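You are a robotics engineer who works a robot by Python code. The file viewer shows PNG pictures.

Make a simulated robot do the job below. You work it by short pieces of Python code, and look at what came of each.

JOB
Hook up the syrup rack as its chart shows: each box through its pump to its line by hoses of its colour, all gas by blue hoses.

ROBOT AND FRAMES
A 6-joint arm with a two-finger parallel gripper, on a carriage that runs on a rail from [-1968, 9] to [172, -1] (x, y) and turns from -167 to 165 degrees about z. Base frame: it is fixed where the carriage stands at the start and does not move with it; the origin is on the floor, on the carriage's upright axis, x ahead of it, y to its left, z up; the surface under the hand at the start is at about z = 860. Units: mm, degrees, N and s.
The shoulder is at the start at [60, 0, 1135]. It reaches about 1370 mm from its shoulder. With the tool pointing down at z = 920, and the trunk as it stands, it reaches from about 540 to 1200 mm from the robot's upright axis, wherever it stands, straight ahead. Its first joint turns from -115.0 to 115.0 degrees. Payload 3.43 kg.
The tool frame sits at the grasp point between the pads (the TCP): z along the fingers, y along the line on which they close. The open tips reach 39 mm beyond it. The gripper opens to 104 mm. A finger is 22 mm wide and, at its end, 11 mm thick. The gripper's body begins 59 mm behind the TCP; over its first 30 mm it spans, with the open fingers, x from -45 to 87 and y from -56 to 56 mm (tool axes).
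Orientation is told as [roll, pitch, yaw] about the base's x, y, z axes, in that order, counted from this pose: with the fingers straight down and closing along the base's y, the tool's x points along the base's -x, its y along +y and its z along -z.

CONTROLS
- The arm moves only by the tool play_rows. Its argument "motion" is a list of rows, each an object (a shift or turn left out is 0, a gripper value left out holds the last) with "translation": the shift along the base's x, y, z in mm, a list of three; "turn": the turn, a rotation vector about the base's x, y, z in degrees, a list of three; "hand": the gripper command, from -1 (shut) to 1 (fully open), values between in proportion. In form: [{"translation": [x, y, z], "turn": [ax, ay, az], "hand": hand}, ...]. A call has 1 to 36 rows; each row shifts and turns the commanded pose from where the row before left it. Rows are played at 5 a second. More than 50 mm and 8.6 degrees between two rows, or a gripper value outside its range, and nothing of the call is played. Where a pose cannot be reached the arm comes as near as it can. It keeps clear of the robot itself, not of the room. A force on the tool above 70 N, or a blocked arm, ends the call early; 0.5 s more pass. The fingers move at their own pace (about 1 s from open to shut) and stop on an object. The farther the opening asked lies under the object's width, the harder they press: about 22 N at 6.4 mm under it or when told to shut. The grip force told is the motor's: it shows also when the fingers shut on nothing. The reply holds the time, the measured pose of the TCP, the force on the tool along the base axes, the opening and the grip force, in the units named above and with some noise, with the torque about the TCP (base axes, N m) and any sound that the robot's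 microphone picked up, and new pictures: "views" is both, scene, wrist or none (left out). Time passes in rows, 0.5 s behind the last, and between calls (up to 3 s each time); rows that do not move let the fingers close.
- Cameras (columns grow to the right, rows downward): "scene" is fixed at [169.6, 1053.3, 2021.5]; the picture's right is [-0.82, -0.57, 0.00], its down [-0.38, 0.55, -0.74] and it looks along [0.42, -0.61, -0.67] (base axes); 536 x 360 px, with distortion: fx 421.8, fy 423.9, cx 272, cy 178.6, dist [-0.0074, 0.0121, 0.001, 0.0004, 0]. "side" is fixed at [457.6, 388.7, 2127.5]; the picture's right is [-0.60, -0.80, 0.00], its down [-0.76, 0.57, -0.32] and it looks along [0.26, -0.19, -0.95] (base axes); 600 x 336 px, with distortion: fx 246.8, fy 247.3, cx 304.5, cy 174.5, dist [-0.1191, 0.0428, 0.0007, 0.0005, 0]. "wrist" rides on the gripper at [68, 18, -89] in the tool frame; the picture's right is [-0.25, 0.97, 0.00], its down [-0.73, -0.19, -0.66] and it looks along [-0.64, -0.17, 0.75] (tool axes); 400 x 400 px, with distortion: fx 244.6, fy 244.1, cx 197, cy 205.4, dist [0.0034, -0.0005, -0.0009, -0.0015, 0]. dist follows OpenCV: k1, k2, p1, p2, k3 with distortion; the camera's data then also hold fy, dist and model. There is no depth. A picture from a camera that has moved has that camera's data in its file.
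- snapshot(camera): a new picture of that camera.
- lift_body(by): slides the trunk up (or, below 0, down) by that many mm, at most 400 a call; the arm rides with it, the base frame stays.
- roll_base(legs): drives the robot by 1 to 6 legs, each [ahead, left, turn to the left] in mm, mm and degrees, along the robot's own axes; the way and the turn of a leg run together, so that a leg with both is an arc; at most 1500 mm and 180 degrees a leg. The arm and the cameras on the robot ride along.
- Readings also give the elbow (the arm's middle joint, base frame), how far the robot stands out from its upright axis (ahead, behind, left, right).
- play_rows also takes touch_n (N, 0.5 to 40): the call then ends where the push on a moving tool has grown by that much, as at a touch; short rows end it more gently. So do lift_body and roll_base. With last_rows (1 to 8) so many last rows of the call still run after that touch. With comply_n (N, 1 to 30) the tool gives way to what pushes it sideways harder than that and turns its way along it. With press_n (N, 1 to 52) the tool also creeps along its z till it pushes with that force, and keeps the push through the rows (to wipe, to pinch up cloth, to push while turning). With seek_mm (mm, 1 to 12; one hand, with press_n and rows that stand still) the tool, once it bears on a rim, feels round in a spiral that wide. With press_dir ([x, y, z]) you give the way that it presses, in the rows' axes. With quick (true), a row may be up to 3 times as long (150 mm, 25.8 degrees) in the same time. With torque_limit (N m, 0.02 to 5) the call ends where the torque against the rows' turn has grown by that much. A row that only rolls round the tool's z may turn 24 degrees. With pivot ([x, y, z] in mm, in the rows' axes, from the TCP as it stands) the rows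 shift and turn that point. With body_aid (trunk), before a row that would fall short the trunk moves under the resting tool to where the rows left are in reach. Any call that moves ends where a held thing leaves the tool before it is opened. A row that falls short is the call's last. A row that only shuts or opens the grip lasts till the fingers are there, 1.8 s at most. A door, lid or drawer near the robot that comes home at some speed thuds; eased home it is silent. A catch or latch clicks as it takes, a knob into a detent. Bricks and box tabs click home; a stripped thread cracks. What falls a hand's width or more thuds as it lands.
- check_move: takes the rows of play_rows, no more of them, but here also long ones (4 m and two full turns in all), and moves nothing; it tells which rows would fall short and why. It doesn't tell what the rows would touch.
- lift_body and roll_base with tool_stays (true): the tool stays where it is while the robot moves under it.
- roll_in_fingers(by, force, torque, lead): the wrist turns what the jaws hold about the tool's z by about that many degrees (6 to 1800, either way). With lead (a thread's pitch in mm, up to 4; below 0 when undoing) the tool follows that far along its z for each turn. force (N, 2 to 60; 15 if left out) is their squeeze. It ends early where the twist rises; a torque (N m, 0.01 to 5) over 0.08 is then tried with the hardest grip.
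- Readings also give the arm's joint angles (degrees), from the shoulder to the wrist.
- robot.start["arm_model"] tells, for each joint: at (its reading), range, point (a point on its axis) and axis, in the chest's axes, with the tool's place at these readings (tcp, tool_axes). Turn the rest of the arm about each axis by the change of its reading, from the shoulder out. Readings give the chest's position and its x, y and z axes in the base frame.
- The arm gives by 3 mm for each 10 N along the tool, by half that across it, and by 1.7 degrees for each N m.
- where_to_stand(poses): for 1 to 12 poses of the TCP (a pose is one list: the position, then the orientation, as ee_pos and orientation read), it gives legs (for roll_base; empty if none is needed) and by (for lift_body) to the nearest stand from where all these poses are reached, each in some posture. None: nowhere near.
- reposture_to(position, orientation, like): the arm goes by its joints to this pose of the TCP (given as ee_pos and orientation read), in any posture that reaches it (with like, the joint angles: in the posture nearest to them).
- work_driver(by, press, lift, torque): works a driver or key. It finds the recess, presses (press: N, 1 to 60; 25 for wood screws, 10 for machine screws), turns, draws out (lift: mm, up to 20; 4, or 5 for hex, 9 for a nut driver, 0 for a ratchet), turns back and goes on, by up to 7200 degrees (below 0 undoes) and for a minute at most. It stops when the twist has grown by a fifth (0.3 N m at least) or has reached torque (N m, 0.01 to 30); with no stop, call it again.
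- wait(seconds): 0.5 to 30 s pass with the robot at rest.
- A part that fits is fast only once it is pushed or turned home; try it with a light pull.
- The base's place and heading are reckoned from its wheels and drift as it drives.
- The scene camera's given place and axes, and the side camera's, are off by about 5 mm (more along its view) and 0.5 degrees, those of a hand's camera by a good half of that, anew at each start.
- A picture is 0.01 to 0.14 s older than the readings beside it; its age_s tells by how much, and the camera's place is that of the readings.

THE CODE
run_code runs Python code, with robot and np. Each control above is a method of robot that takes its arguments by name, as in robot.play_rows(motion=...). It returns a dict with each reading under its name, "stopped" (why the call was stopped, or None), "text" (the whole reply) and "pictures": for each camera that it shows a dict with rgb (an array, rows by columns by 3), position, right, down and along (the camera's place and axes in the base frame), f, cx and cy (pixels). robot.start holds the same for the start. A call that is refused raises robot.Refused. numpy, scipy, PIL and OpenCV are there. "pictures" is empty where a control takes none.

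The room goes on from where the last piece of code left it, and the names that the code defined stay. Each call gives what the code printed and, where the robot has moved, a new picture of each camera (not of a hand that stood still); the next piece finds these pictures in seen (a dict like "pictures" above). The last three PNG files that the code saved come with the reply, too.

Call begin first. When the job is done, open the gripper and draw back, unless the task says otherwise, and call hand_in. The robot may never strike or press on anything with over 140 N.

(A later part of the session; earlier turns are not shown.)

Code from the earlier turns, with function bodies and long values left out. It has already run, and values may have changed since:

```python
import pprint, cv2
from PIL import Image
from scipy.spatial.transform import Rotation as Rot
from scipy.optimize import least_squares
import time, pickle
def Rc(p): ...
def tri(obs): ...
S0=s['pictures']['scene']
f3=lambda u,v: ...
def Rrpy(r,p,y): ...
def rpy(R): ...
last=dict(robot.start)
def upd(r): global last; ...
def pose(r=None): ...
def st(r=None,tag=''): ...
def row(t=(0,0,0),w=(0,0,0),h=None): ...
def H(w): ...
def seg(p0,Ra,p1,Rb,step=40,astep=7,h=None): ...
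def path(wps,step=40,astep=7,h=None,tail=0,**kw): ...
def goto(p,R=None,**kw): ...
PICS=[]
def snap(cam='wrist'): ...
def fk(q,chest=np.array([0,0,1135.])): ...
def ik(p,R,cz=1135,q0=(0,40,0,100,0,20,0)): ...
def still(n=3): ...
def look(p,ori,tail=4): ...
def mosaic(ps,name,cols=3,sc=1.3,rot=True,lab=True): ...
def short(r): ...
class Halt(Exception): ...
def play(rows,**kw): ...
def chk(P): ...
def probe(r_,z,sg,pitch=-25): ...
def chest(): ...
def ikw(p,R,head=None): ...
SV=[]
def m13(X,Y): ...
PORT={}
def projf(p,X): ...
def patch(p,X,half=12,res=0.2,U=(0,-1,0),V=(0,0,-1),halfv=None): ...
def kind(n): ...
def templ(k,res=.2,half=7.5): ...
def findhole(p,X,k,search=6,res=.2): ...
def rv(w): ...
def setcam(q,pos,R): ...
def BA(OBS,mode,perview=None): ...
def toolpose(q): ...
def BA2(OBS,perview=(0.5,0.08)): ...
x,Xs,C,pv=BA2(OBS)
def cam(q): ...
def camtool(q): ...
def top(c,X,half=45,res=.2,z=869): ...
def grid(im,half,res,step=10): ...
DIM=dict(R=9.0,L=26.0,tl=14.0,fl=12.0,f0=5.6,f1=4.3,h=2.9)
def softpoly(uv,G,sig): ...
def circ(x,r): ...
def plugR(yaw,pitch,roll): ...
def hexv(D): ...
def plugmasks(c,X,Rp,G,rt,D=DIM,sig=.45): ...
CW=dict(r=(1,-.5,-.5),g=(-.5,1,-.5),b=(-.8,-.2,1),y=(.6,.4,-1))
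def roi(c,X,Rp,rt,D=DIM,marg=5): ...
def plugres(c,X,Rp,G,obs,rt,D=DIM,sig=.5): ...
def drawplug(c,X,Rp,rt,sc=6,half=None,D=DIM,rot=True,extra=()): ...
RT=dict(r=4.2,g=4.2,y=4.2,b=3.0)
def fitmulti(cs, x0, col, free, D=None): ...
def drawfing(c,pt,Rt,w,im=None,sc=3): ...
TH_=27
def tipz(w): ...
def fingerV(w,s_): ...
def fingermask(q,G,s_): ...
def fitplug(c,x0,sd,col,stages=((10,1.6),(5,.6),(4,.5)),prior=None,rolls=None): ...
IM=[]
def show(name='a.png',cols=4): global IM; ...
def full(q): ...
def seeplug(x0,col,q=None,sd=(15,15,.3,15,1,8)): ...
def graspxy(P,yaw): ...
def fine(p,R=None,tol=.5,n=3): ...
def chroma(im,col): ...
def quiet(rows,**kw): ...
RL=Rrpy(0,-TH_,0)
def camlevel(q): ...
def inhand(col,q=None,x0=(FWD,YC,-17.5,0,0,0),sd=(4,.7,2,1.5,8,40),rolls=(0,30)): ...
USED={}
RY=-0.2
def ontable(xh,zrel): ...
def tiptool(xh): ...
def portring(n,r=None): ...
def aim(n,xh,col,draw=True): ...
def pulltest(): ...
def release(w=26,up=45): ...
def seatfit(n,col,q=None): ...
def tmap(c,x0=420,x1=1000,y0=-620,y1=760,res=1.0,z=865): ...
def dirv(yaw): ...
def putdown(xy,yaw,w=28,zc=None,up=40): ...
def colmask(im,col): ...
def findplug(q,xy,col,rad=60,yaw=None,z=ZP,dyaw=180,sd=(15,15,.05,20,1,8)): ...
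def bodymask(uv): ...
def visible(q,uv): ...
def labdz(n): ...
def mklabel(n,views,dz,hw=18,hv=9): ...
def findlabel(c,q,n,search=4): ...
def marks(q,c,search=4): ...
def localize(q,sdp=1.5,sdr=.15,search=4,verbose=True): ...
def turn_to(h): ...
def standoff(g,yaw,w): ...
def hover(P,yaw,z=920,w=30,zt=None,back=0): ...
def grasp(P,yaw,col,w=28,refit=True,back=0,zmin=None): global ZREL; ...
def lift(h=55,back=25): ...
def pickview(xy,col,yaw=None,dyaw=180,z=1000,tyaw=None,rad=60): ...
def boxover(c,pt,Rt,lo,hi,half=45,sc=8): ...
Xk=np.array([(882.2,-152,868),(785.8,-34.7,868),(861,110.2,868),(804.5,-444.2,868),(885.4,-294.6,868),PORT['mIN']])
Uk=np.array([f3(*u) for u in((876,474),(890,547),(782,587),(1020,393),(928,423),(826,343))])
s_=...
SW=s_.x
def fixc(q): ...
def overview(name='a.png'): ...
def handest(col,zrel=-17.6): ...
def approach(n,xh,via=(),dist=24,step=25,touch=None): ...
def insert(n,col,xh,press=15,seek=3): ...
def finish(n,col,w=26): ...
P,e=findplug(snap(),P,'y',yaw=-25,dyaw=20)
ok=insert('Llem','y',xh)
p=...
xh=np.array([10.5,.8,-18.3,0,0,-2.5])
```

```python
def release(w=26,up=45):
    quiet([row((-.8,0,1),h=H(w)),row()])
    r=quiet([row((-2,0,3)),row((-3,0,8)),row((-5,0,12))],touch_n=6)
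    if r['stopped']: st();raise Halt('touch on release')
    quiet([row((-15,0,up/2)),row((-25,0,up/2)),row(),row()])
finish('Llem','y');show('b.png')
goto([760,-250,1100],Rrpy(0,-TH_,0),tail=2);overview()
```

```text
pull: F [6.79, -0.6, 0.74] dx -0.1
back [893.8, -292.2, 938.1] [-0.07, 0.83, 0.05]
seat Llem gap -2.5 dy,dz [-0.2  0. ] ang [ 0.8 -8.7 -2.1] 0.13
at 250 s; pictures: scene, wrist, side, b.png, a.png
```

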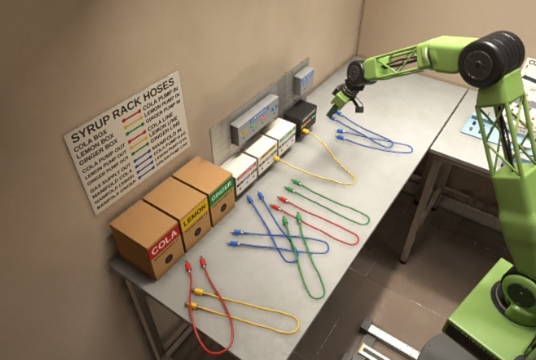

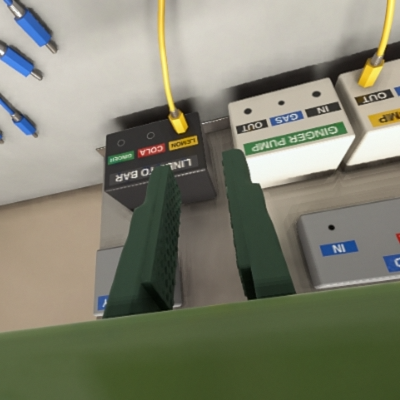

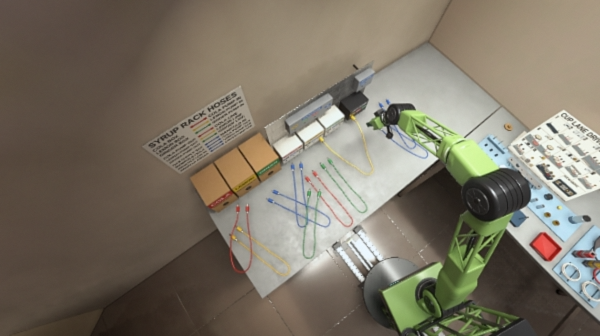

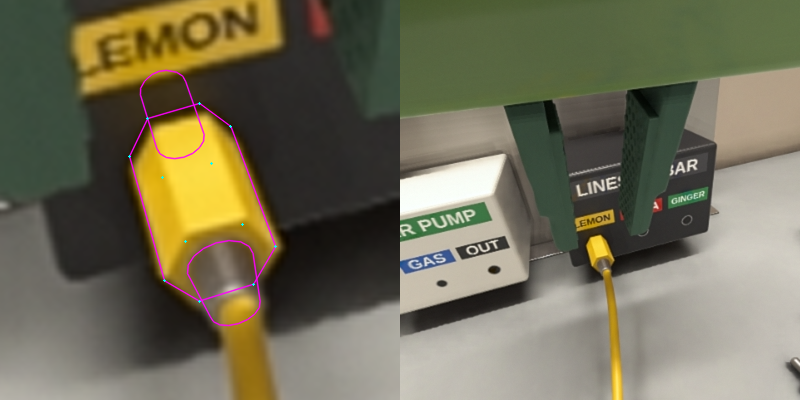

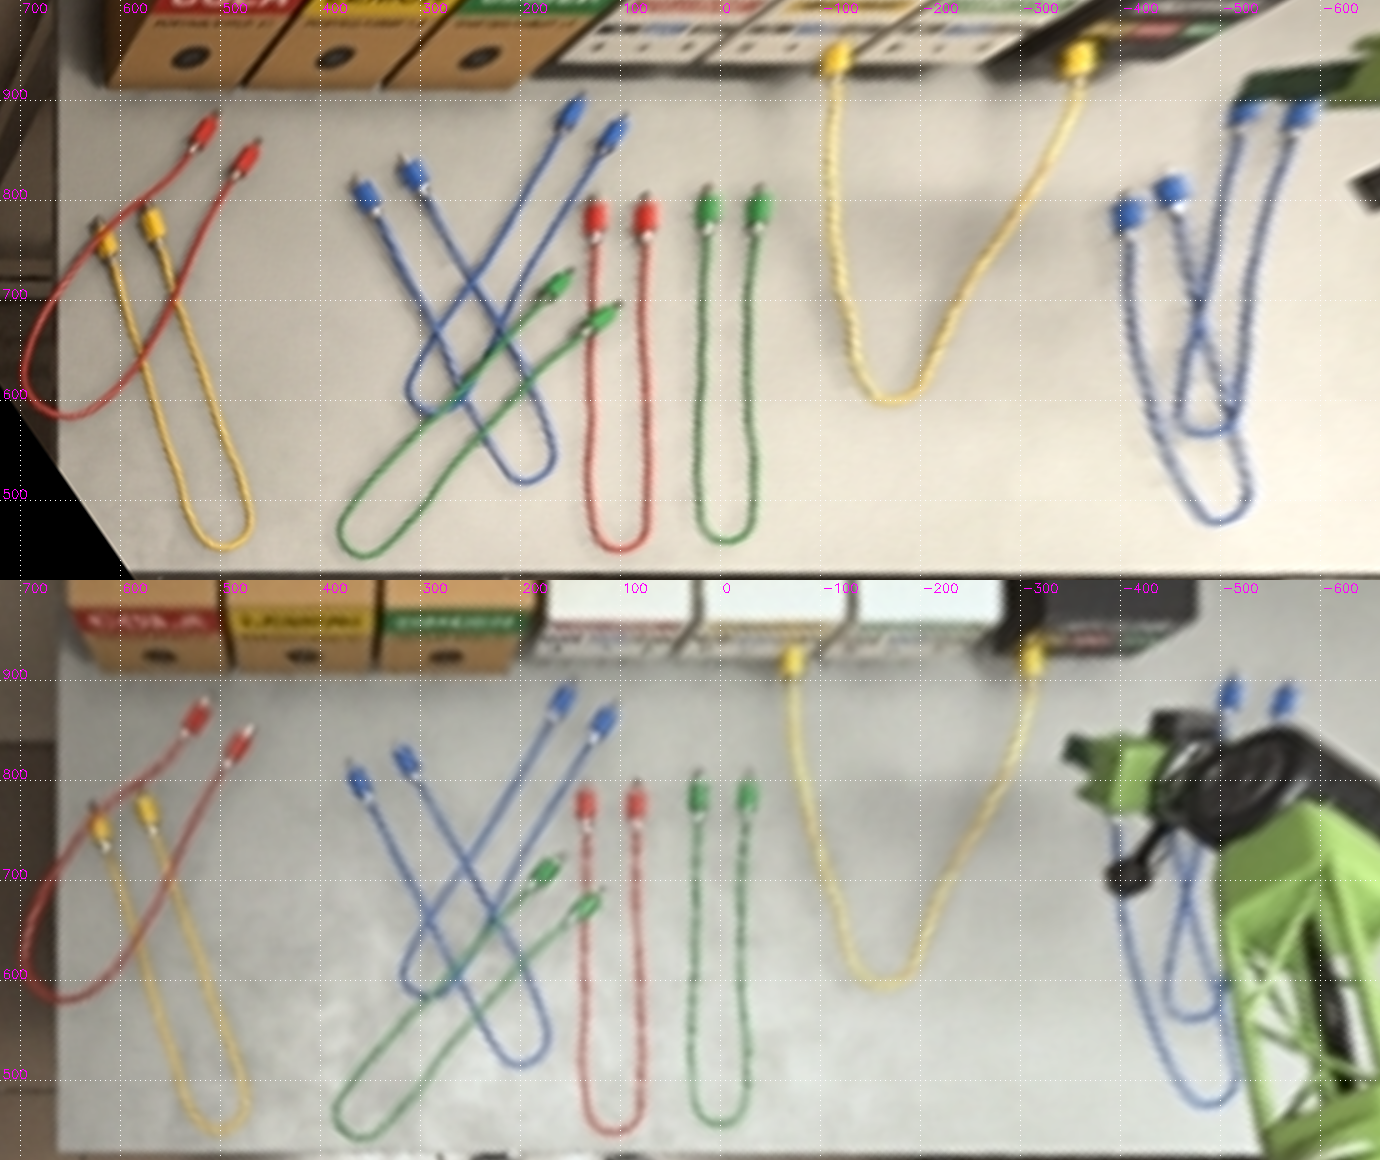

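```python
from scipy.optimize import minimize
from scipy.ndimage import map_coordinates
def edgepts(c,q,x,col):
    X=x[:3];Rp=plugR(*x[3:6]);F,B=hexv(DIM);cl=(c['position']-X)@Rp;L2=13
    vis=[]
    for k in range(6):
        m=(F[k]+F[(k+1)%6]+B[k]+B[(k+1)%6])/4;vis.append((cl-m)@(m/np.linalg.norm(m))>0)
    E=[]
    for k in range(6):
        if vis[k] or vis[k-1]: E.append((F[k],B[k],1 if vis[k]!=vis[k-1] else .7))
        if vis[k] or cl[0]>L2: E.append((F[k],F[(k+1)%6],1.5))
        if vis[k] or cl[0]<-L2: E.append((B[k],B[(k+1)%6],1))
    pts=[];tan=[];wt=[]
    for a,b,w in E:
        n=int(max(3,np.linalg.norm(projf(c,Rp@a+X)-projf(c,Rp@b+X))/1.2))
        for t in np.linspace(.12,.88,n): pts.append(a+(b-a)*t);tan.append(b-a);wt.append(w)
    pts=np.array(pts);tan=np.array(tan);wt=np.array(wt);uv=projf(c,pts@Rp.T+X)
    faces,fer,tip,hose,dh,dt,df=plugmasks(c,X,Rp,uv,RT[col])
    keep=(fingermask(q,uv,1)[1]>2)&((df>2)|(cl[0]>-L2))&(uv.min(1)>2)&(uv.max(1)<397)
    pts,tan,wt,uv=pts[keep],tan[keep],wt[keep],uv[keep]
    t2=projf(c,(pts+.02*tan)@Rp.T+X)-uv;t2/=np.linalg.norm(t2,axis=1)[:,None]
    return pts,np.c_[-t2[:,1],t2[:,0]],wt
def edgefit(c,x0,sd,col,prior=None,sigs=(1.3,.7)):
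    x=np.array(x0,float);sd=np.array(sd,float);prior=x.copy() if prior is None else np.array(prior,float)
    g0=c['rgb'].astype(np.float32)@np.array([.299,.587,.114],np.float32);ch=c['rgb'].astype(np.float32)@np.array(CW[col],np.float32)
    for sg in sigs:
        g=cv2.GaussianBlur(g0,(0,0),sg);gx=cv2.Sobel(g,cv2.CV_32F,1,0)/8;gy=cv2.Sobel(g,cv2.CV_32F,0,1)/8
        g=cv2.GaussianBlur(ch,(0,0),sg);hx=cv2.Sobel(g,cv2.CV_32F,1,0)/8;hy=cv2.Sobel(g,cv2.CV_32F,0,1)/8
        pts,nr,wt=edgepts(c,c,x,col);sc=np.minimum(sd,[.6,.4,.4,1.5,1.5,3])
        def cost(z):
            y=x+z*sc;uv=projf(c,pts@plugR(*y[3:]).T+y[:3]);co=[uv[:,1],uv[:,0]]
            S=lambda a:map_coordinates(a,co,order=1,mode='nearest')
            d=(S(gx)*nr[:,0]+S(gy)*nr[:,1])**2+.3*(S(hx)*nr[:,0]+S(hy)*nr[:,1])**2
            return -np.sum(wt*.5*np.log(1+d/2))+.5*np.sum(((y-prior)/sd)**2)
        r=minimize(cost,np.zeros(6),method='Nelder-Mead',options=dict(initial_simplex=np.vstack([np.zeros(6),np.eye(6)]),xatol=.02,fatol=.01,maxfev=1200));x=x+r.x*sc
    return x,-r.fun/wt.sum()
held=[q for q in PICS if q['cam']=='wrist' and 17.8<q['w']<18.9]
for q in held:
    col='b' if colmask(q['rgb'][160:200,185:215],'b').mean()>.1 else 'y'
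    c=camlevel(q);x,s_=edgefit(c,[10.5,.8,-17.8,0,0,0],(2,.5,1,.5,4,6),col)
    print(q['id'],col,x,round(s_,2),q['ee_pos'],q['ori']);IM.append(drawplug(c,x[:3],plugR(*x[3:]),RT[col]))
IM=IM[:16];show()
```

```text
44 y [ 10.1   0.6 -17.4  -0.2   0.3  -1.1] 2.42 [ 871.7 -156.2  885.9] [  0.2 -27.5  18.8]
45 y [  9.3   1.  -17.1  -0.1   2.1   0.2] 2.07 [ 843.1 -167.1  942.3] [  0.2 -27.5  18.8]
46 y [  9.6   1.1 -17.4   0.1   2.    1.7] 2.14 [856.1 -60.1 936.7] [  0.  -26.8   0. ]
47 y [  9.8   1.1 -17.5   0.1   2.    1.8] 2.14 [856.1 -60.1 936.7] [  0.  -26.8   0. ]
48 y [  9.7   1.2 -17.2   0.6   1.1   0.8] 2.21 [872.1 -62.6 936.4] [  0.  -26.6   0. ]
49 y [  9.5   0.9 -17.2  -0.4   0.9  -2. ] 2.06 [877.8 -62.3 936.6] [  0.1 -26.6   0.1]
50 y [  9.6   0.9 -17.2  -0.4   0.9  -2. ] 2.17 [877.8 -62.3 936.6] [  0.1 -26.6   0.1]
51 y [ 10.1   0.8 -17.7  -0.2  -1.1  -1.7] 2.13 [891.4 -61.4 938.8] [ -0.6 -24.9  -0.6]
52 y [ 10.1   0.8 -17.7  -0.1  -1.1  -1.7] 2.09 [891.4 -61.4 938.8] [ -0.6 -24.9  -0.6]
58 y [ 17.6   0.1 -17.6   0.6   4.9  -1.5] 2.43 [ 850.2 -204.6  894.1] [  0.1 -26.7  -0.2]
68 b [  7.7   0.9 -17.3   0.2   0.8   1.2] 1.79 [ 863.4 -349.8  940.6] [  0.2 -27.3   7.9]
76 b [ 11.1   1.  -17.    0.3   0.4   1.9] 1.84 [ 859.9 -319.4  939.9] [ -0.1 -27.1  32.1]
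81 y [  7.6   1.  -17.3  -0.    0.9   1.5] 2.57 [ 820.8 -213.2  939.4] [  0.1 -27.1 -24.1]
82 y [  7.7   1.  -17.4  -0.2   0.7   1.5] 2.51 [ 856.6 -292.   939.5] [  0.  -21.2   0. ]
83 y [  8.    1.  -17.5  -0.    0.5   0.7] 2.5 [ 856.6 -292.   939.5] [  0.  -21.2   0. ]
84 y [  7.9   1.  -17.4  -0.1   0.7   2. ] 2.39 [ 873.  -290.3  937.6] [  0.  -21.2   0. ]
85 y [  7.9   1.  -17.6  -0.1   1.1   2. ] 2.13 [ 888.2 -290.3  942.8] [ -0.9 -19.2  -0.2]
86 y [  7.2   1.  -17.2  -0.2  -4.9   0.1] 2.14 [ 893.8 -292.1  938.1] [  2.6 -20.3  -0.5]
at 250 s; pictures: a.png
```

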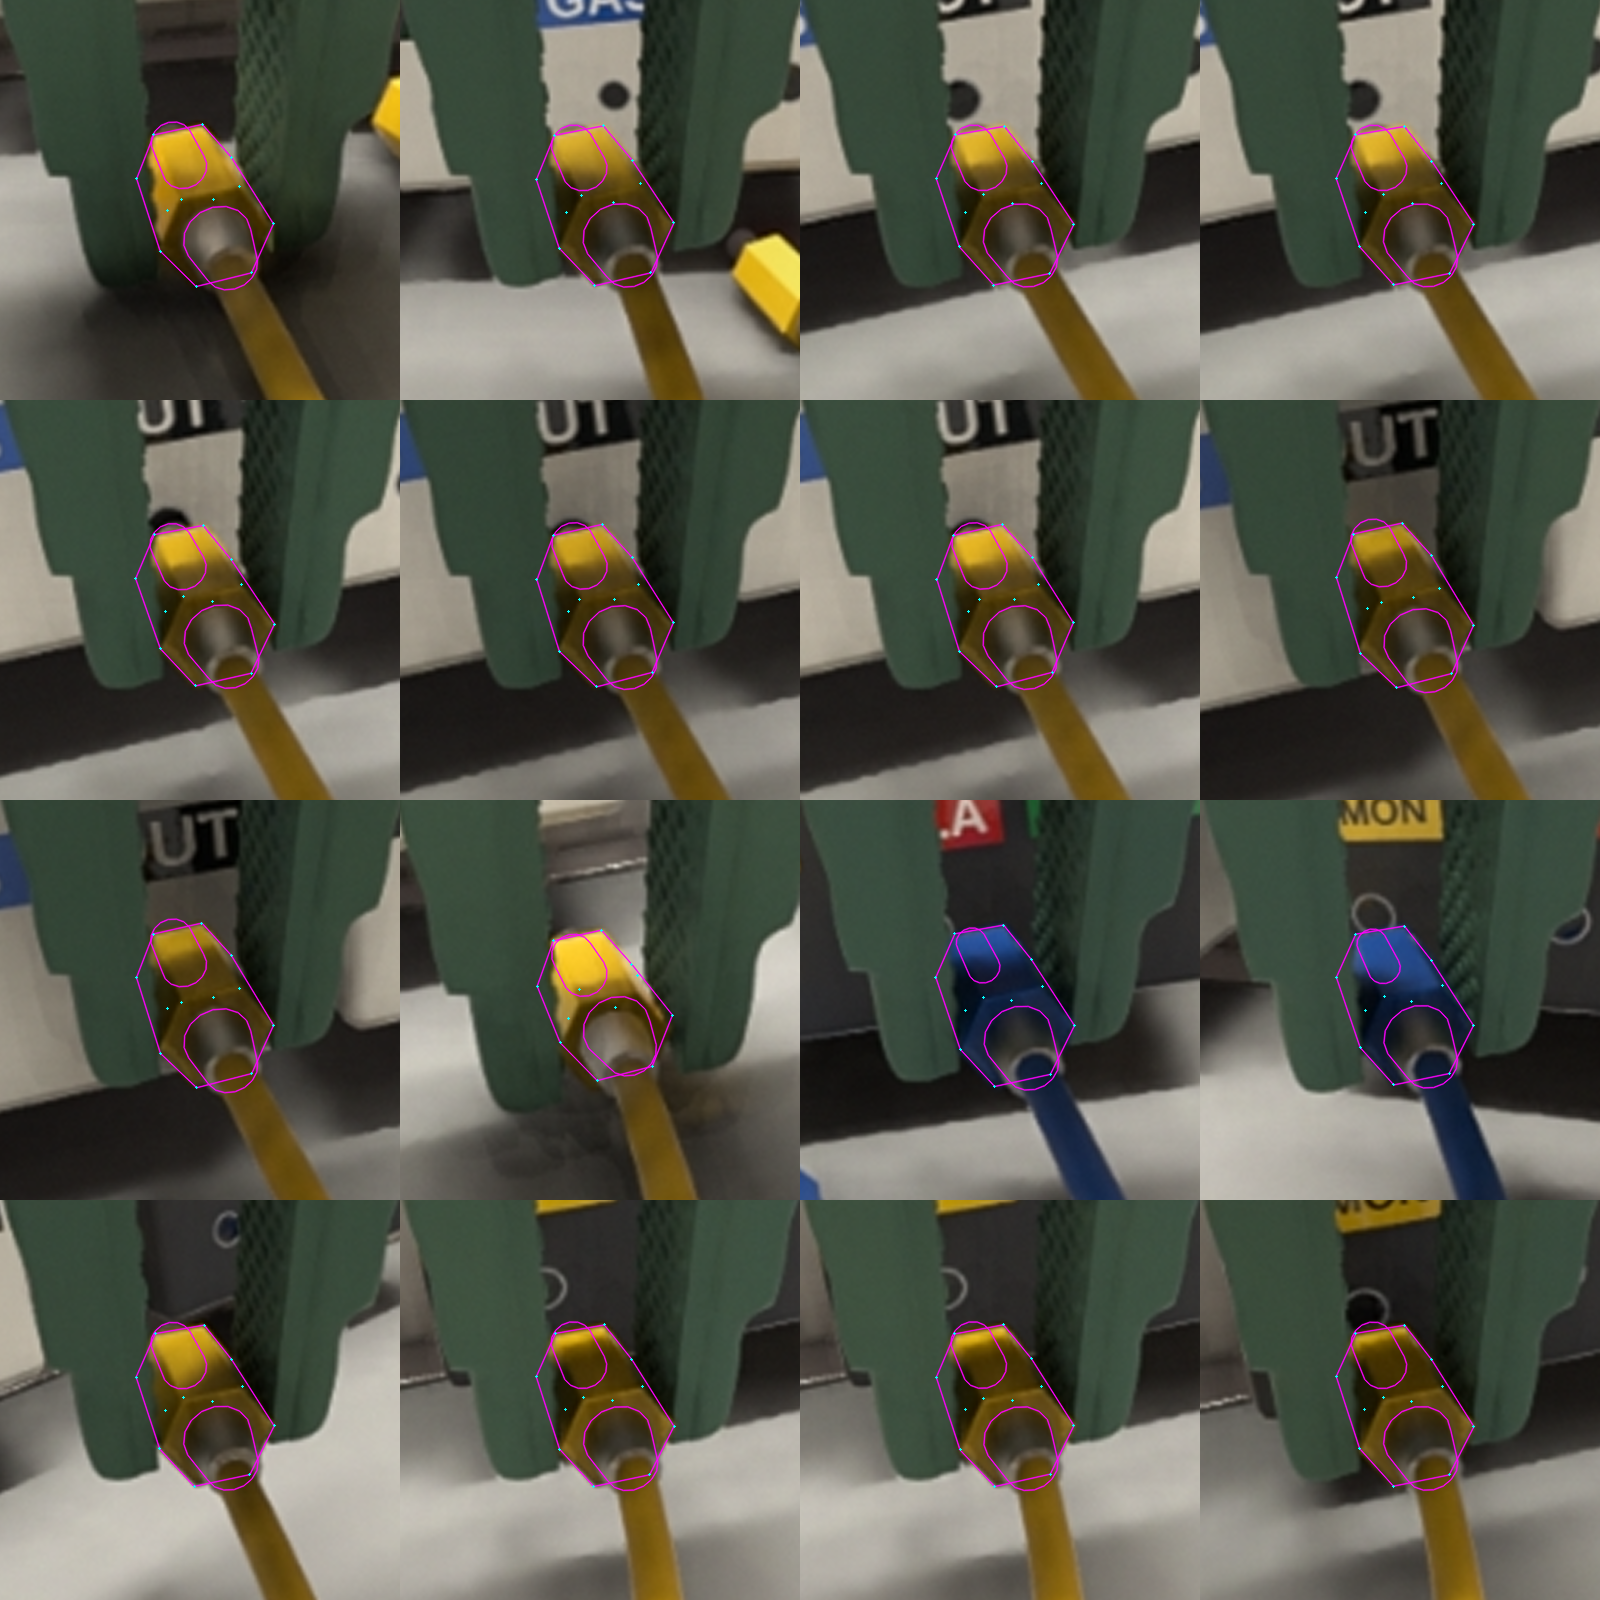

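```python
DIM['R']=9.24
for i,n in((51,'lOUT'),(52,'lOUT'),(86,'Llem')):
    q=PICS[i];U=USED.pop(n);p,R,c,k=localize(q,verbose=False);USED[n]=U
    tr=RL@R.T@(PORT[n]-[13,0,0]-p);a=RL@R.T@np.array([1,-.0035,0])
    x,s_=edgefit(camlevel(q),[11.5,.8,-18.6,0,0,0],(3,.5,1,.5,4,6),'y')
    print(i,'true',tr,'yaw/pitch',np.degrees([np.arctan2(a[1],a[0]),-np.arcsin(a[2])]),'fit',x)
for i in (44,45,46,48,68,76,81,82,84):
    x,s_=edgefit(camlevel(PICS[i]),[11.5,.8,-18.6,0,0,0],(3,.5,1,.5,4,6),'b' if i in(68,76) else 'y');print(i,x)
for i,n in((53,'lOUT'),(87,'Llem')):
    q=PICS[i];p,R,c,k=localize(q,verbose=False)
    x,s_=edgefit(c,[*(PORT[n]-[13,0,0]),0,0,0],(3,1,.1,2,2,10),'y');print(n,x[:3]-PORT[n],x[3:]);IM.append(drawplug(c,x[:3],plugR(*x[3:]),4.2))
show()
```

```text
51 true [ 11.8   0.3 -19.5] yaw/pitch [ 0.7 -2.1] fit [ 12.1   0.5 -18.9  -0.1  -1.6  -1.1]
52 true [ 11.8   0.3 -19.5] yaw/pitch [ 0.7 -2.1] fit [ 11.9   0.5 -18.8  -0.1  -1.6  -1.2]
86 true [  9.1   0.7 -18.8] yaw/pitch [-0.6 -6.7] fit [  8.7   0.8 -18.2   0.   -5.3   0.3]
44 [ 11.9   0.4 -18.5  -0.1  -0.3  -1.1]
45 [ 11.    0.8 -18.1   0.1   2.    0.7]
46 [ 11.4   0.9 -18.5   0.4   1.6   1.8]
48 [ 11.3   0.9 -18.2   0.6   1.1   1.5]
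68 [  9.4   0.7 -18.3   0.4   0.4   1.3]
76 [ 13.2   0.8 -18.1   0.5  -0.1   2.3]
81 [  9.5   0.7 -18.4   0.3   0.4   1.8]
82 [  9.7   0.8 -18.5   0.1   0.2   1.9]
84 [  9.6   0.8 -18.4   0.1   0.2   2.4]
lOUT [-12.7  -0.1  -0. ] [-0.1  0.5 -2.2]
Llem [-12.5  -0.4   0. ] [ 1.4 -0.8  0.4]
at 250 s; pictures: a.png
```

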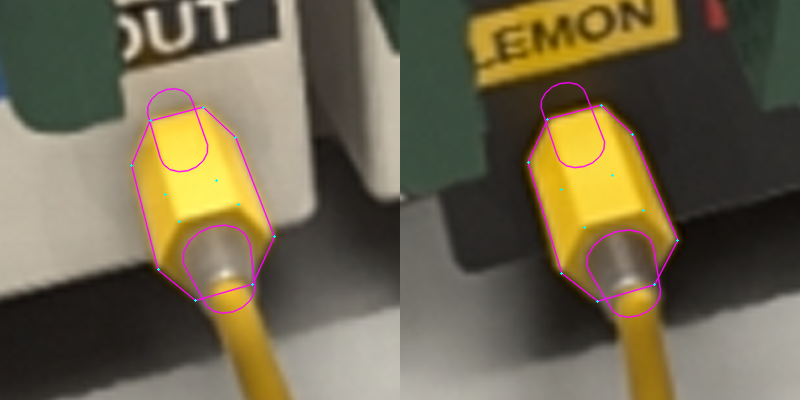

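```python
ZP=868.0
def refine_table(c,x,col):
    x2,s_=edgefit(c,[x[0],x[1],ZP,x[3],0,0 if abs(x[5])<15 else x[5]],(3,3,.1,5,.5,4),col);return x2,s_
def seeplug(x0,col,q=None,sd=(4,4,.05,6,.3,8)):
    q=q or snap();c=cam(q)
    x,e=fitplug(c,[x0[0],x0[1],ZP,x0[2],0,0],sd,col,stages=((8,1.3),(4,.5)));x,s_=refine_table(c,x,col)
    IM.append(drawplug(c,x[:3],plugR(*x[3:]),RT[col]));print('plug',x,'err',round(e,3),'edge',round(s_,2))
    return np.array([x[0],x[1],x[3]]),e
def handest(col,q=None,draw=True):
    q=q or snap();c=camlevel(q);best=None
    ro=0 if q['w']>17.5 else 30
    for x0,z0 in((11.5,-18.4),(9,-18.4),(14.5,-18.2),(11.5,-17.2)):
        x,s_=edgefit(c,[x0,.8,z0,0,0,ro],(4,.5,1.2,.5,5,8),col,prior=[11.5,.8,-18.3,0,0,ro])
        if best is None or s_>best[1]: best=(x,s_)
    x,s_=best
    if draw: IM.append(drawplug(c,x[:3],plugR(*x[3:]),RT[col]))
    x=x.copy();x[2]-=.6;x[4]-=.8;x[3]=0;x[1]=.5*(x[1]+.6)
    if abs(x[4])<2: x[4]*=.5
    print('hand est',x,'score',round(s_,2),'w',q['w']);return x
def seatfit(n,col,q=None):
    q=q or snap();p,R,c,k=localize(q,verbose=False);best=None
    for ro in(0,20,40):
      for dx in (0,-3):
        x,s_=edgefit(c,[*(PORT[n]-[13-dx,0,0]),0,0,ro],(4,1,.1,2,2,20),col)
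        if best is None or s_>best[1]: best=(x,s_)
    x=best[0];IM.append(drawplug(c,x[:3],plugR(*x[3:]),RT[col]));print('seat',n,'gap',round(PORT[n][0]-13-x[0],1),'ang',x[3:],round(best[1],2),'marks',k);return x
def pick(P,col,yaw=None,w=28,dyaw=20,h=55):
    ty=P[2] if yaw is None else yaw
    hover(P,ty,w=max(30,w));P,e=findplug(snap(),np.array(P,float),col,yaw=P[2],dyaw=dyaw,rad=35,sd=(15,15,.05,20,.3,8))
    ty=P[2] if yaw is None else yaw
    grasp(P,ty,col,w=w);lift(h);return handest(col)
def insert(n,col,xh,seek=3):
    e,k=aim(n,xh,col,draw=False)
    if k<2 or np.abs(e[1:]).max()>5: raise Halt('aim unsure')
    d=-e[0]-5;r=quiet([row((d/3,-e[1],-e[2])),row((d/3,0,0)),row((d/3,0,0)),row(),row()],touch_n=5)
    if r['stopped']: st();raise Halt('touch early')
    e,k=aim(n,xh,col)
    if k<2 or np.abs(e[1:]).max()>3: raise Halt('aim unsure')
    xf=last['ee_pos'][0]-e[0]
    r=quiet([row((1,-e[1],-e[2])),row((1,0,0))]+[row((1,0,0))]*int(-e[0]+4),touch_n=4);dep=r['ee_pos'][0]-xf;print('first push depth',round(dep,1),'touch' if r['stopped'] else 'free',r['wrist_force'])
    heard=str(r.get('heard',''))
    if dep<2.5:
        r=quiet([row()]*10,press_n=9,press_dir=[1,0,0],seek_mm=seek);dep=r['ee_pos'][0]-xf;print('seek depth',round(dep,1),r['orientation'],r['stopped']);heard+=str(r.get('heard',''))
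        if dep<2.5: return False
    r=quiet([row((1,0,0))]*int(14-dep+6),touch_n=17);dep=r['ee_pos'][0]-xf;heard+=str(r.get('heard',''));st(tag='push %.1f'%dep)
    e,k=aim(n,xh,col);depth=e[0]
    ok=depth>12 and 'snap' in heard
    print('depth',round(depth,1),'heard',heard,'ok',ok)
    return ok
xh=pick(np.array([786,-35,0.]),'g')
approach('Lgin',xh,via=[([780,-80,1080],None),([800,-250,1100],None),([830,-360,1030],None)]);xh=handest('g')
ok=insert('Lgin','g',xh)
if ok: finish('Lgin','g')
show()
```

```text
plug [786.2  16.3 868.    0.1   0.1   1.7] err 0.091
plug [787.8  15.6 868.   -0.7   0.2  -0.3] err 0.111 edge 2.2
corr [ 1.  -1.5]
down 887.4 touch
grip t 258.6 pos [776.4, 13.1, 886.3] ori [-0.4, -27.4, 0.2] F [0.8, -0.7, 3.1] M [0.04, 0.03, -0.01] w 18.1 21.1   []
hand est [  9.5   0.8 -18.7   0.   -2.3   4.6] score 2.11 w 18.1
pre t 267.2 pos [851.4, -378.9, 938.9] ori [0.0, -24.4, -0.4] F [0.1, -0.5, 0.3] M [-0.02, -0.01, 0.01] w 18.1 20.9   []
hand est [  9.9   0.7 -19.5   0.   -0.5   2. ] score 2.08 w 18.1
loc Lcol d [-0.01, -0.24, -0.11, -0.0, 0.0, -0.0] res 0.0
tip-port [-25.8  -1.3  -0.4] axis yaw/pitch [-0.4 -2. ]
Traceback (most recent call last):
  File "code42", line 53, in <module>
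    ok=insert('Lgin','g',xh)
  File "code42", line 35, in insert
    if k<2 or np.abs(e[1:]).max()>5: raise Halt('aim unsure')
                                     ^^^^^^^^^^^^^^^^^^^^^^^^
Halt: aim unsure
at 267 s; pictures: scene, wrist, side
```

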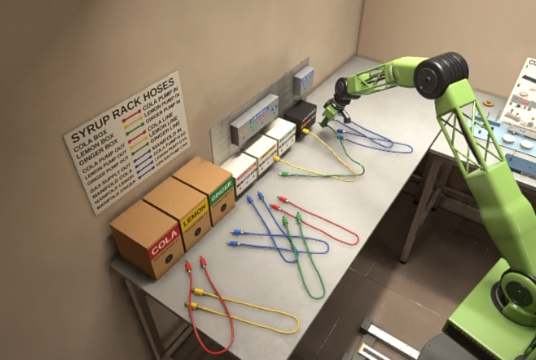

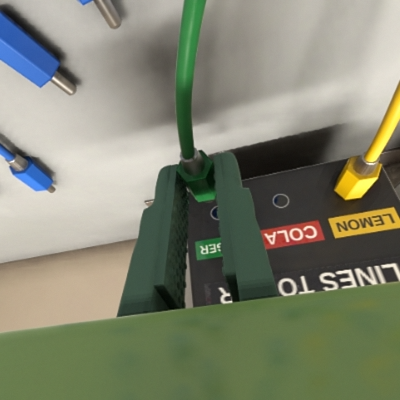

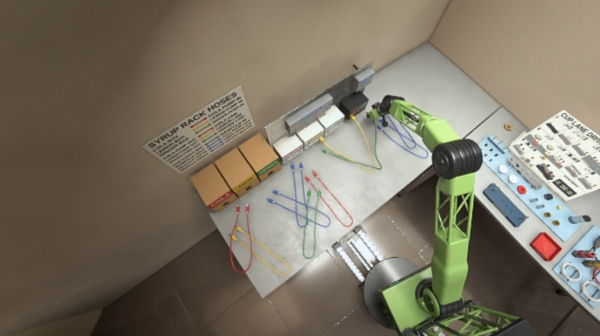

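```python
xh=handest('g');e,k=aim('Lgin',xh,'g');q=PICS[-1];c=cam(q)
for n in('Llem','Lcol','Lgin'): print(n,findlabel(c,q,n),visible(q,patch(c,PORT[n]+[0,0,22],18,1.5,halfv=9)[2]))
IM.append(full(q));show('b.png');overview()
```

```text
hand est [ 10.2   0.6 -19.6   0.   -0.6   2. ] score 2.05 w 18.1
loc Lcol d [-0.01, -0.25, -0.11, -0.0, 0.0, -0.0] res 0.0
tip-port [-25.6  -1.3  -0.5] axis yaw/pitch [-0.4 -2. ]
Llem (None, 0) False
Lcol (None, 0) False
Lgin (None, 0) False
at 267 s; pictures: b.png, a.png
```

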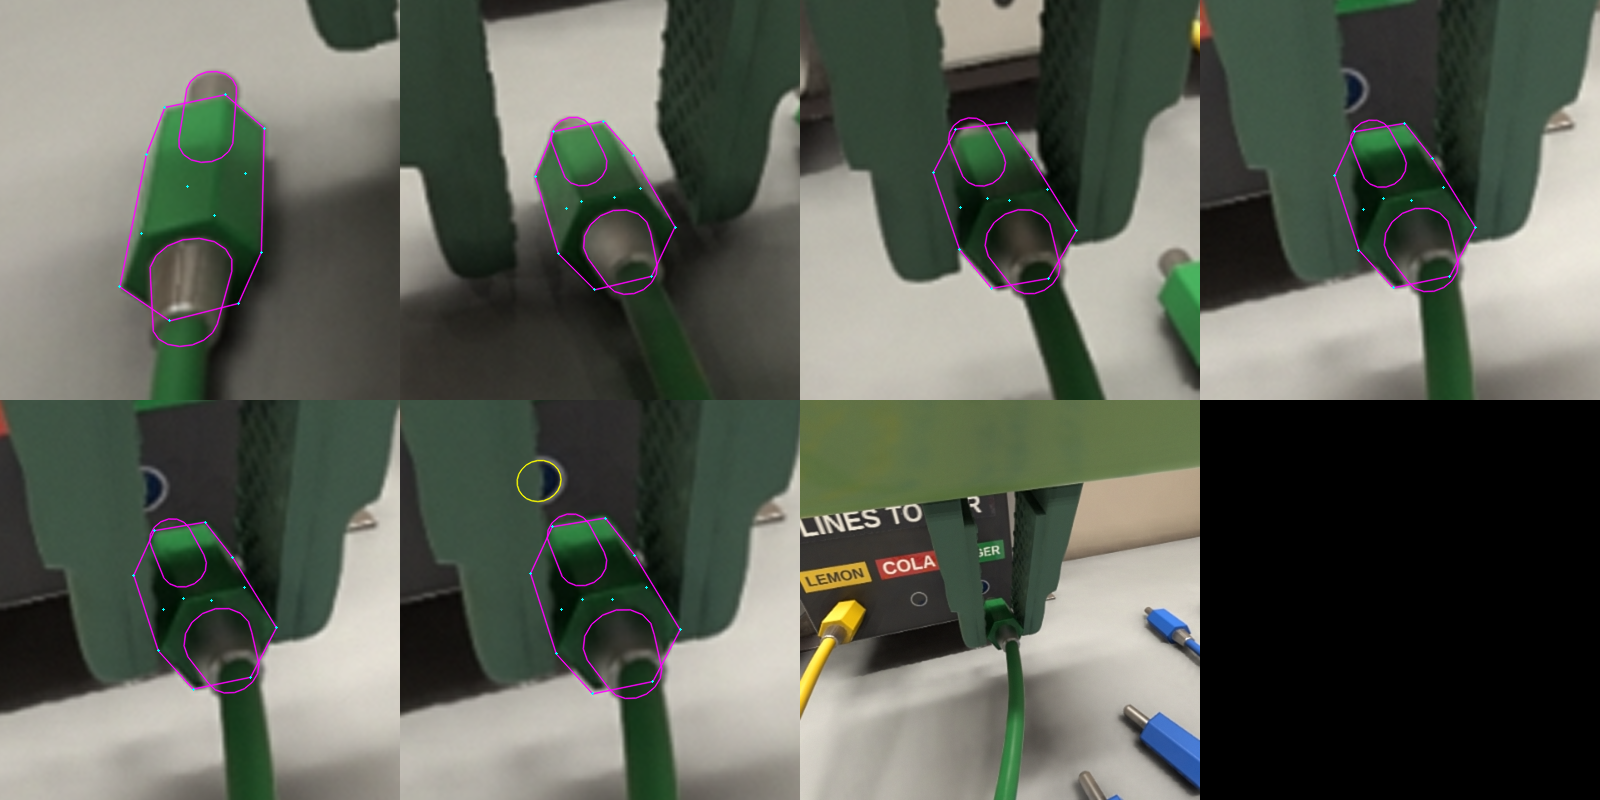

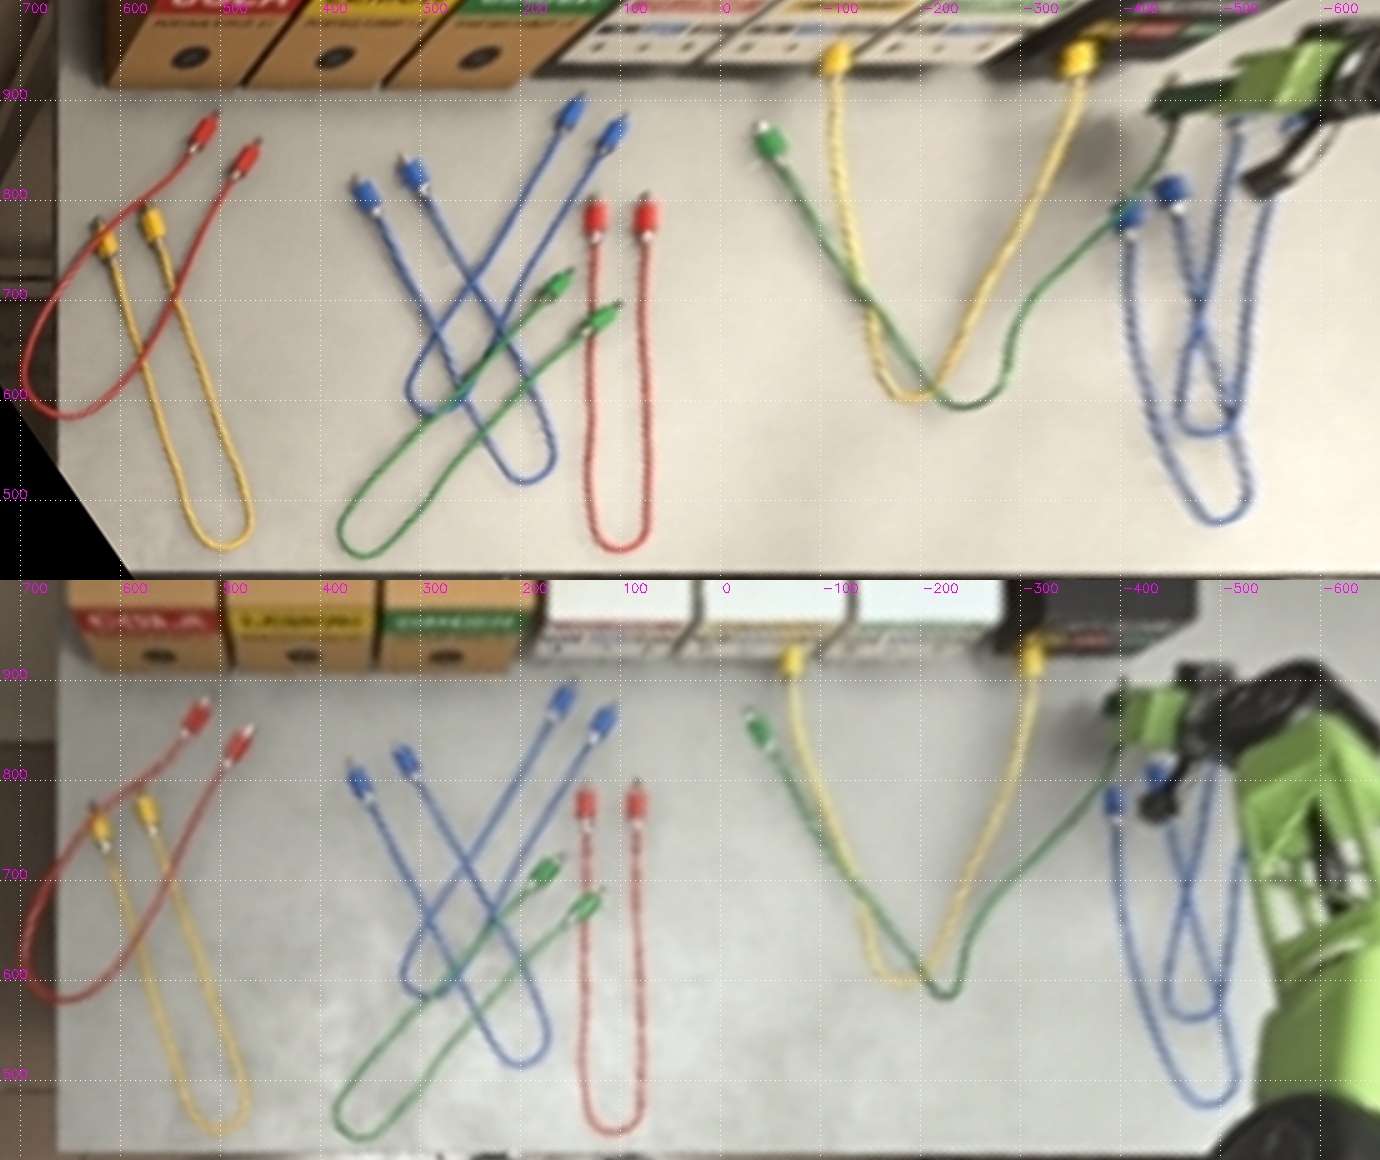

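```python
TILES=[]
def gray(im): return im.astype(np.float32)@np.array([.299,.587,.114],np.float32)
def addtiles(ref,y0,y1,z0,z1,views,hw=7,hv=7,name=None):
    cand=[]
    for y in np.arange(y0+hw,y1-hw+.1,4):
        for z in np.arange(z0+hv,z1-hv+.1,4):
            X=np.array([PORT[ref][0]+.0035*(y-PORT[ref][1]),y,z]);best=None
            for q,c in views:
                cc=(X-c['position'])@Rc(c)
                if cc[2]<30: continue
                cor=X+np.array([[0,a*(hw+2),b*(hv+2)] for a in(-1,0,1) for b in(-1,0,1)]);uv=projf(c,cor)
                area=np.linalg.norm(uv[0]-uv[2])*np.linalg.norm(uv[0]-uv[6])
                if (best is None or area>best[0]) and uv.min()>3 and uv.max()<396 and visible(q,uv): best=(area,c)
            if best is None: continue
            T=gray(patch(best[1],X,hw,.25,halfv=hv)[0]);g=cv2.GaussianBlur(T,(0,0),2.5);gy,gx=np.gradient(g)
            ev=np.linalg.eigvalsh([[np.mean(gx*gx),np.mean(gx*gy)],[np.mean(gx*gy),np.mean(gy*gy)]])[0];cand.append((ev,X,cv2.GaussianBlur(T,(0,0),1)))
    cand.sort(key=lambda t:-t[0]);out=[]
    for ev,X,T in cand:
        if ev>1.0 and all(np.abs(X-o[0]).max()>13 for o in out): out.append((X,T))
    for X,T in out: TILES.append(dict(ref=ref,d=X-PORT[ref],T=T,hw=hw,hv=hv))
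    return len(out)
VW=[(q,C[q['id']]) for q in SV];t0=time.time()
for ref,y0,y1,z0,z1 in(('cGAS',61,181,932,984),('lGAS',-79,41,932,984),('gGAS',-219,-99,932,984),('Lcol',-398,-270,932,988),('mCol',-152,86,1086,1134),('sup',-436,-350,1086,1134)):
    print(ref,addtiles(ref,y0,y1,z0,z1,VW),time.time()-t0)
def marks(q,c,search=4):
    ob=[]
    for n in PORT:
        if np.linalg.norm(PORT[n]-c['position'])>340 or n in USED: continue
        uv,sc,Xh=findhole(c,PORT[n],kind(n),search)
        if uv is not None and sc>(0.55 if kind(n)=='ring' else 0.93) and not bodymask(uv):
            if min(fingermask(q,uv[None],1)[1][0],fingermask(q,uv[None],-1)[1][0])>1700/np.linalg.norm(PORT[n]-c['position'])-1: ob.append((n,PORT[n],uv,.2 if kind(n)=='ring' else .1))
    for L in TILES:
        X=PORT[L['ref']]+L['d'];cc=(X-c['position'])@Rc(c)
        if cc[2]<30 or np.linalg.norm(cc)>260: continue
        uv=projf(c,X+np.array([[0,a*L['hw'],b*L['hv']] for a in(-1,0,1) for b in(-1,0,1)]))
        if uv.min()<3 or uv.max()>396 or not visible(q,uv): continue
        im,P,uv=patch(c,X,L['hw']+search,.25,halfv=L['hv']+search)
        m=cv2.matchTemplate(gray(im),L['T'],cv2.TM_CCOEFF_NORMED);i,j=np.unravel_index(m.argmax(),m.shape)
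        if not(0<i<m.shape[0]-1 and 0<j<m.shape[1]-1) or m[i,j]<.88: continue
        di=.5*(m[i-1,j]-m[i+1,j])/(m[i-1,j]-2*m[i,j]+m[i+1,j]);dj=.5*(m[i,j-1]-m[i,j+1])/(m[i,j-1]-2*m[i,j]+m[i,j+1])
        Xh=P[i+L['T'].shape[0]//2,j+L['T'].shape[1]//2]+.25*np.array([0,-dj,-di]);ob.append(('.',X,projf(c,Xh),.3))
    return ob
def level(xh):
    p,R=pose();tt,ax=tiptool(xh);Ri=Rrpy(0,-TH_-xh[4],RY)
    if np.degrees(Rot.from_matrix(Ri@R.T).magnitude())>.9: goto(p+R@tt-Ri@tt,Ri,tail=2)
level(xh);st()
ok=insert('Lgin','g',xh)
if ok: finish('Lgin','g')
show()
```

```text
cGAS 12 0.9480972290039062
lGAS 9 1.9085338115692139
gGAS 10 2.7721543312072754
Lcol 12 3.994767189025879
mCol 17 5.446469306945801
sup 6 5.925670146942139
 t 268.2 pos [851.6, -379.2, 938.7] ori [0.0, -26.7, 0.0] F [0.3, 0.6, 0.6] M [-0.02, 0.0, 0.0] w 18.1 21.1   []
loc Lcol . . . d [0.71, 0.06, -0.55, -0.01, 0.0, -0.0] res 0.2
tip-port [-24.3  -0.4  -0.3] axis yaw/pitch [0.1 0.3]
loc Lcol . . d [-0.25, 0.15, -0.01, -0.01, -0.0, 0.01] res 0.1
tip-port [-6.5 -0.   0.1] axis yaw/pitch [0.1 0.3]
first push depth 4.1 touch [0.0, 0.2, -1.3]
EXTRA {'heard': 'snap'}
push 14.4 t 276.8 pos [891.7, -377.7, 938.4] ori [0.1, -26.2, -0.2] F [-4.0, -2.0, 2.2] M [-0.01, -0.06, -0.04] w 18.1 20.5 STOP: stopped in row 15: the force on the tool changed by as much as was asked; the commanded pose now lies on the row's line, as far along as the tool got [('heard', 'snap')]
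loc Lcol . . d [-0.19, -0.25, -0.43, -0.01, 0.0, 0.01] res 0.3
tip-port [14.8  0.2 -0.4] axis yaw/pitch [-0.1 -0.2]
depth 14.8 heard snap ok True
pull: F [4.21, -1.37, 0.55] dx -0.2
back [891.5, -377.8, 938.1] [0.56, -0.24, 2.11]
seat Lgin gap -0.4 ang [ 0.5 -0.2 -1.4] 2.6 marks 9
at 282 s; pictures: scene, wrist, side, a.png
```

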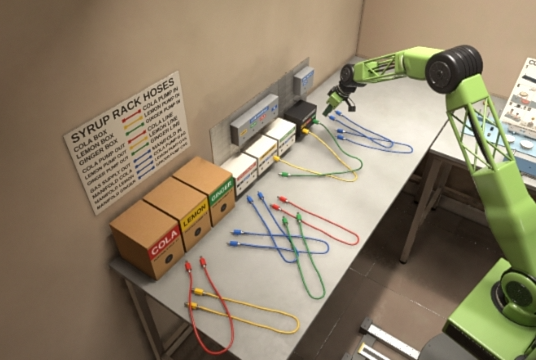

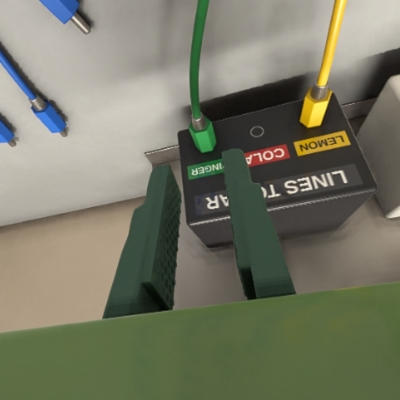

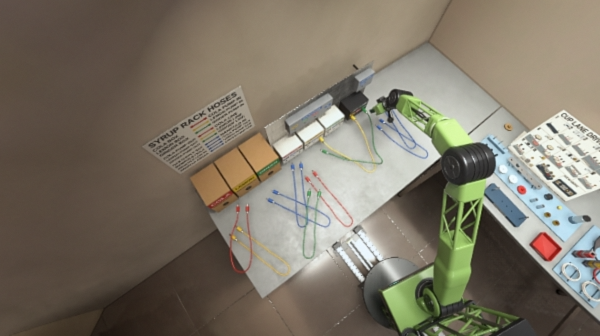

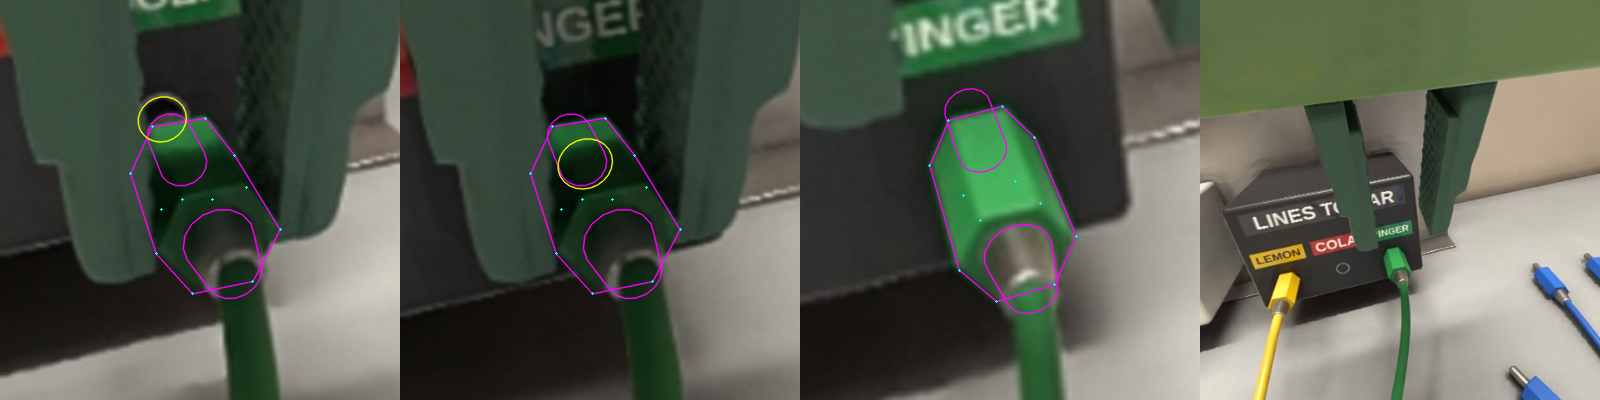

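```python
def colmask(im,col):
    hsv=cv2.cvtColor(im,cv2.COLOR_RGB2HSV);h,s_,v=[hsv[...,i].astype(int) for i in range(3)]
    m={'y':(h>=18)&(h<=35)&(s_>130),'r':((h<=7)|(h>=170))&(s_>130),'g':(h>=50)&(h<=80)&(s_>75),'b':(h>=100)&(h<=120)&(s_>100)}[col]
    return (m&(v>18)).astype(np.uint8)
_fp=findplug
def findplug(q,xy,col,rad=60,tol=None,**kw):
    P,e=_fp(q,xy,col,rad=rad,**kw)
    if np.linalg.norm(P[:2]-xy[:2])>(tol or rad*.7): raise Halt('plug found too far off')
    c=cam(q);x,s_=refine_table(c,[P[0],P[1],ZP,P[2],0,0],col);print('  refined',x,round(s_,2));IM[-1]=drawplug(c,x[:3],plugR(*x[3:]),RT[col])
    return np.array([x[0],x[1],x[3]]),e
P,e=pickview((855,-45),'g',35,40,tyaw=0,z=1030);IM.append(full(PICS[-1]));q1=PICS[-1]
q2=look((800,30,1000),(0,-TH_,-15));IM.append(full(q2));show('b.png')
Image.fromarray(np.hstack([tmap(cam(q),700,950,-200,100,.4) for q in(q1,q2)])).save('a.png')
```

```text
plug [851.  -46.4 868.   25.3  -1.5  -3.4] err 0.056
  refined [850.8 -46.3 868.   24.7   0.1   1.3] 2.36
at 286 s; pictures: scene, wrist, side, b.png, a.png
```

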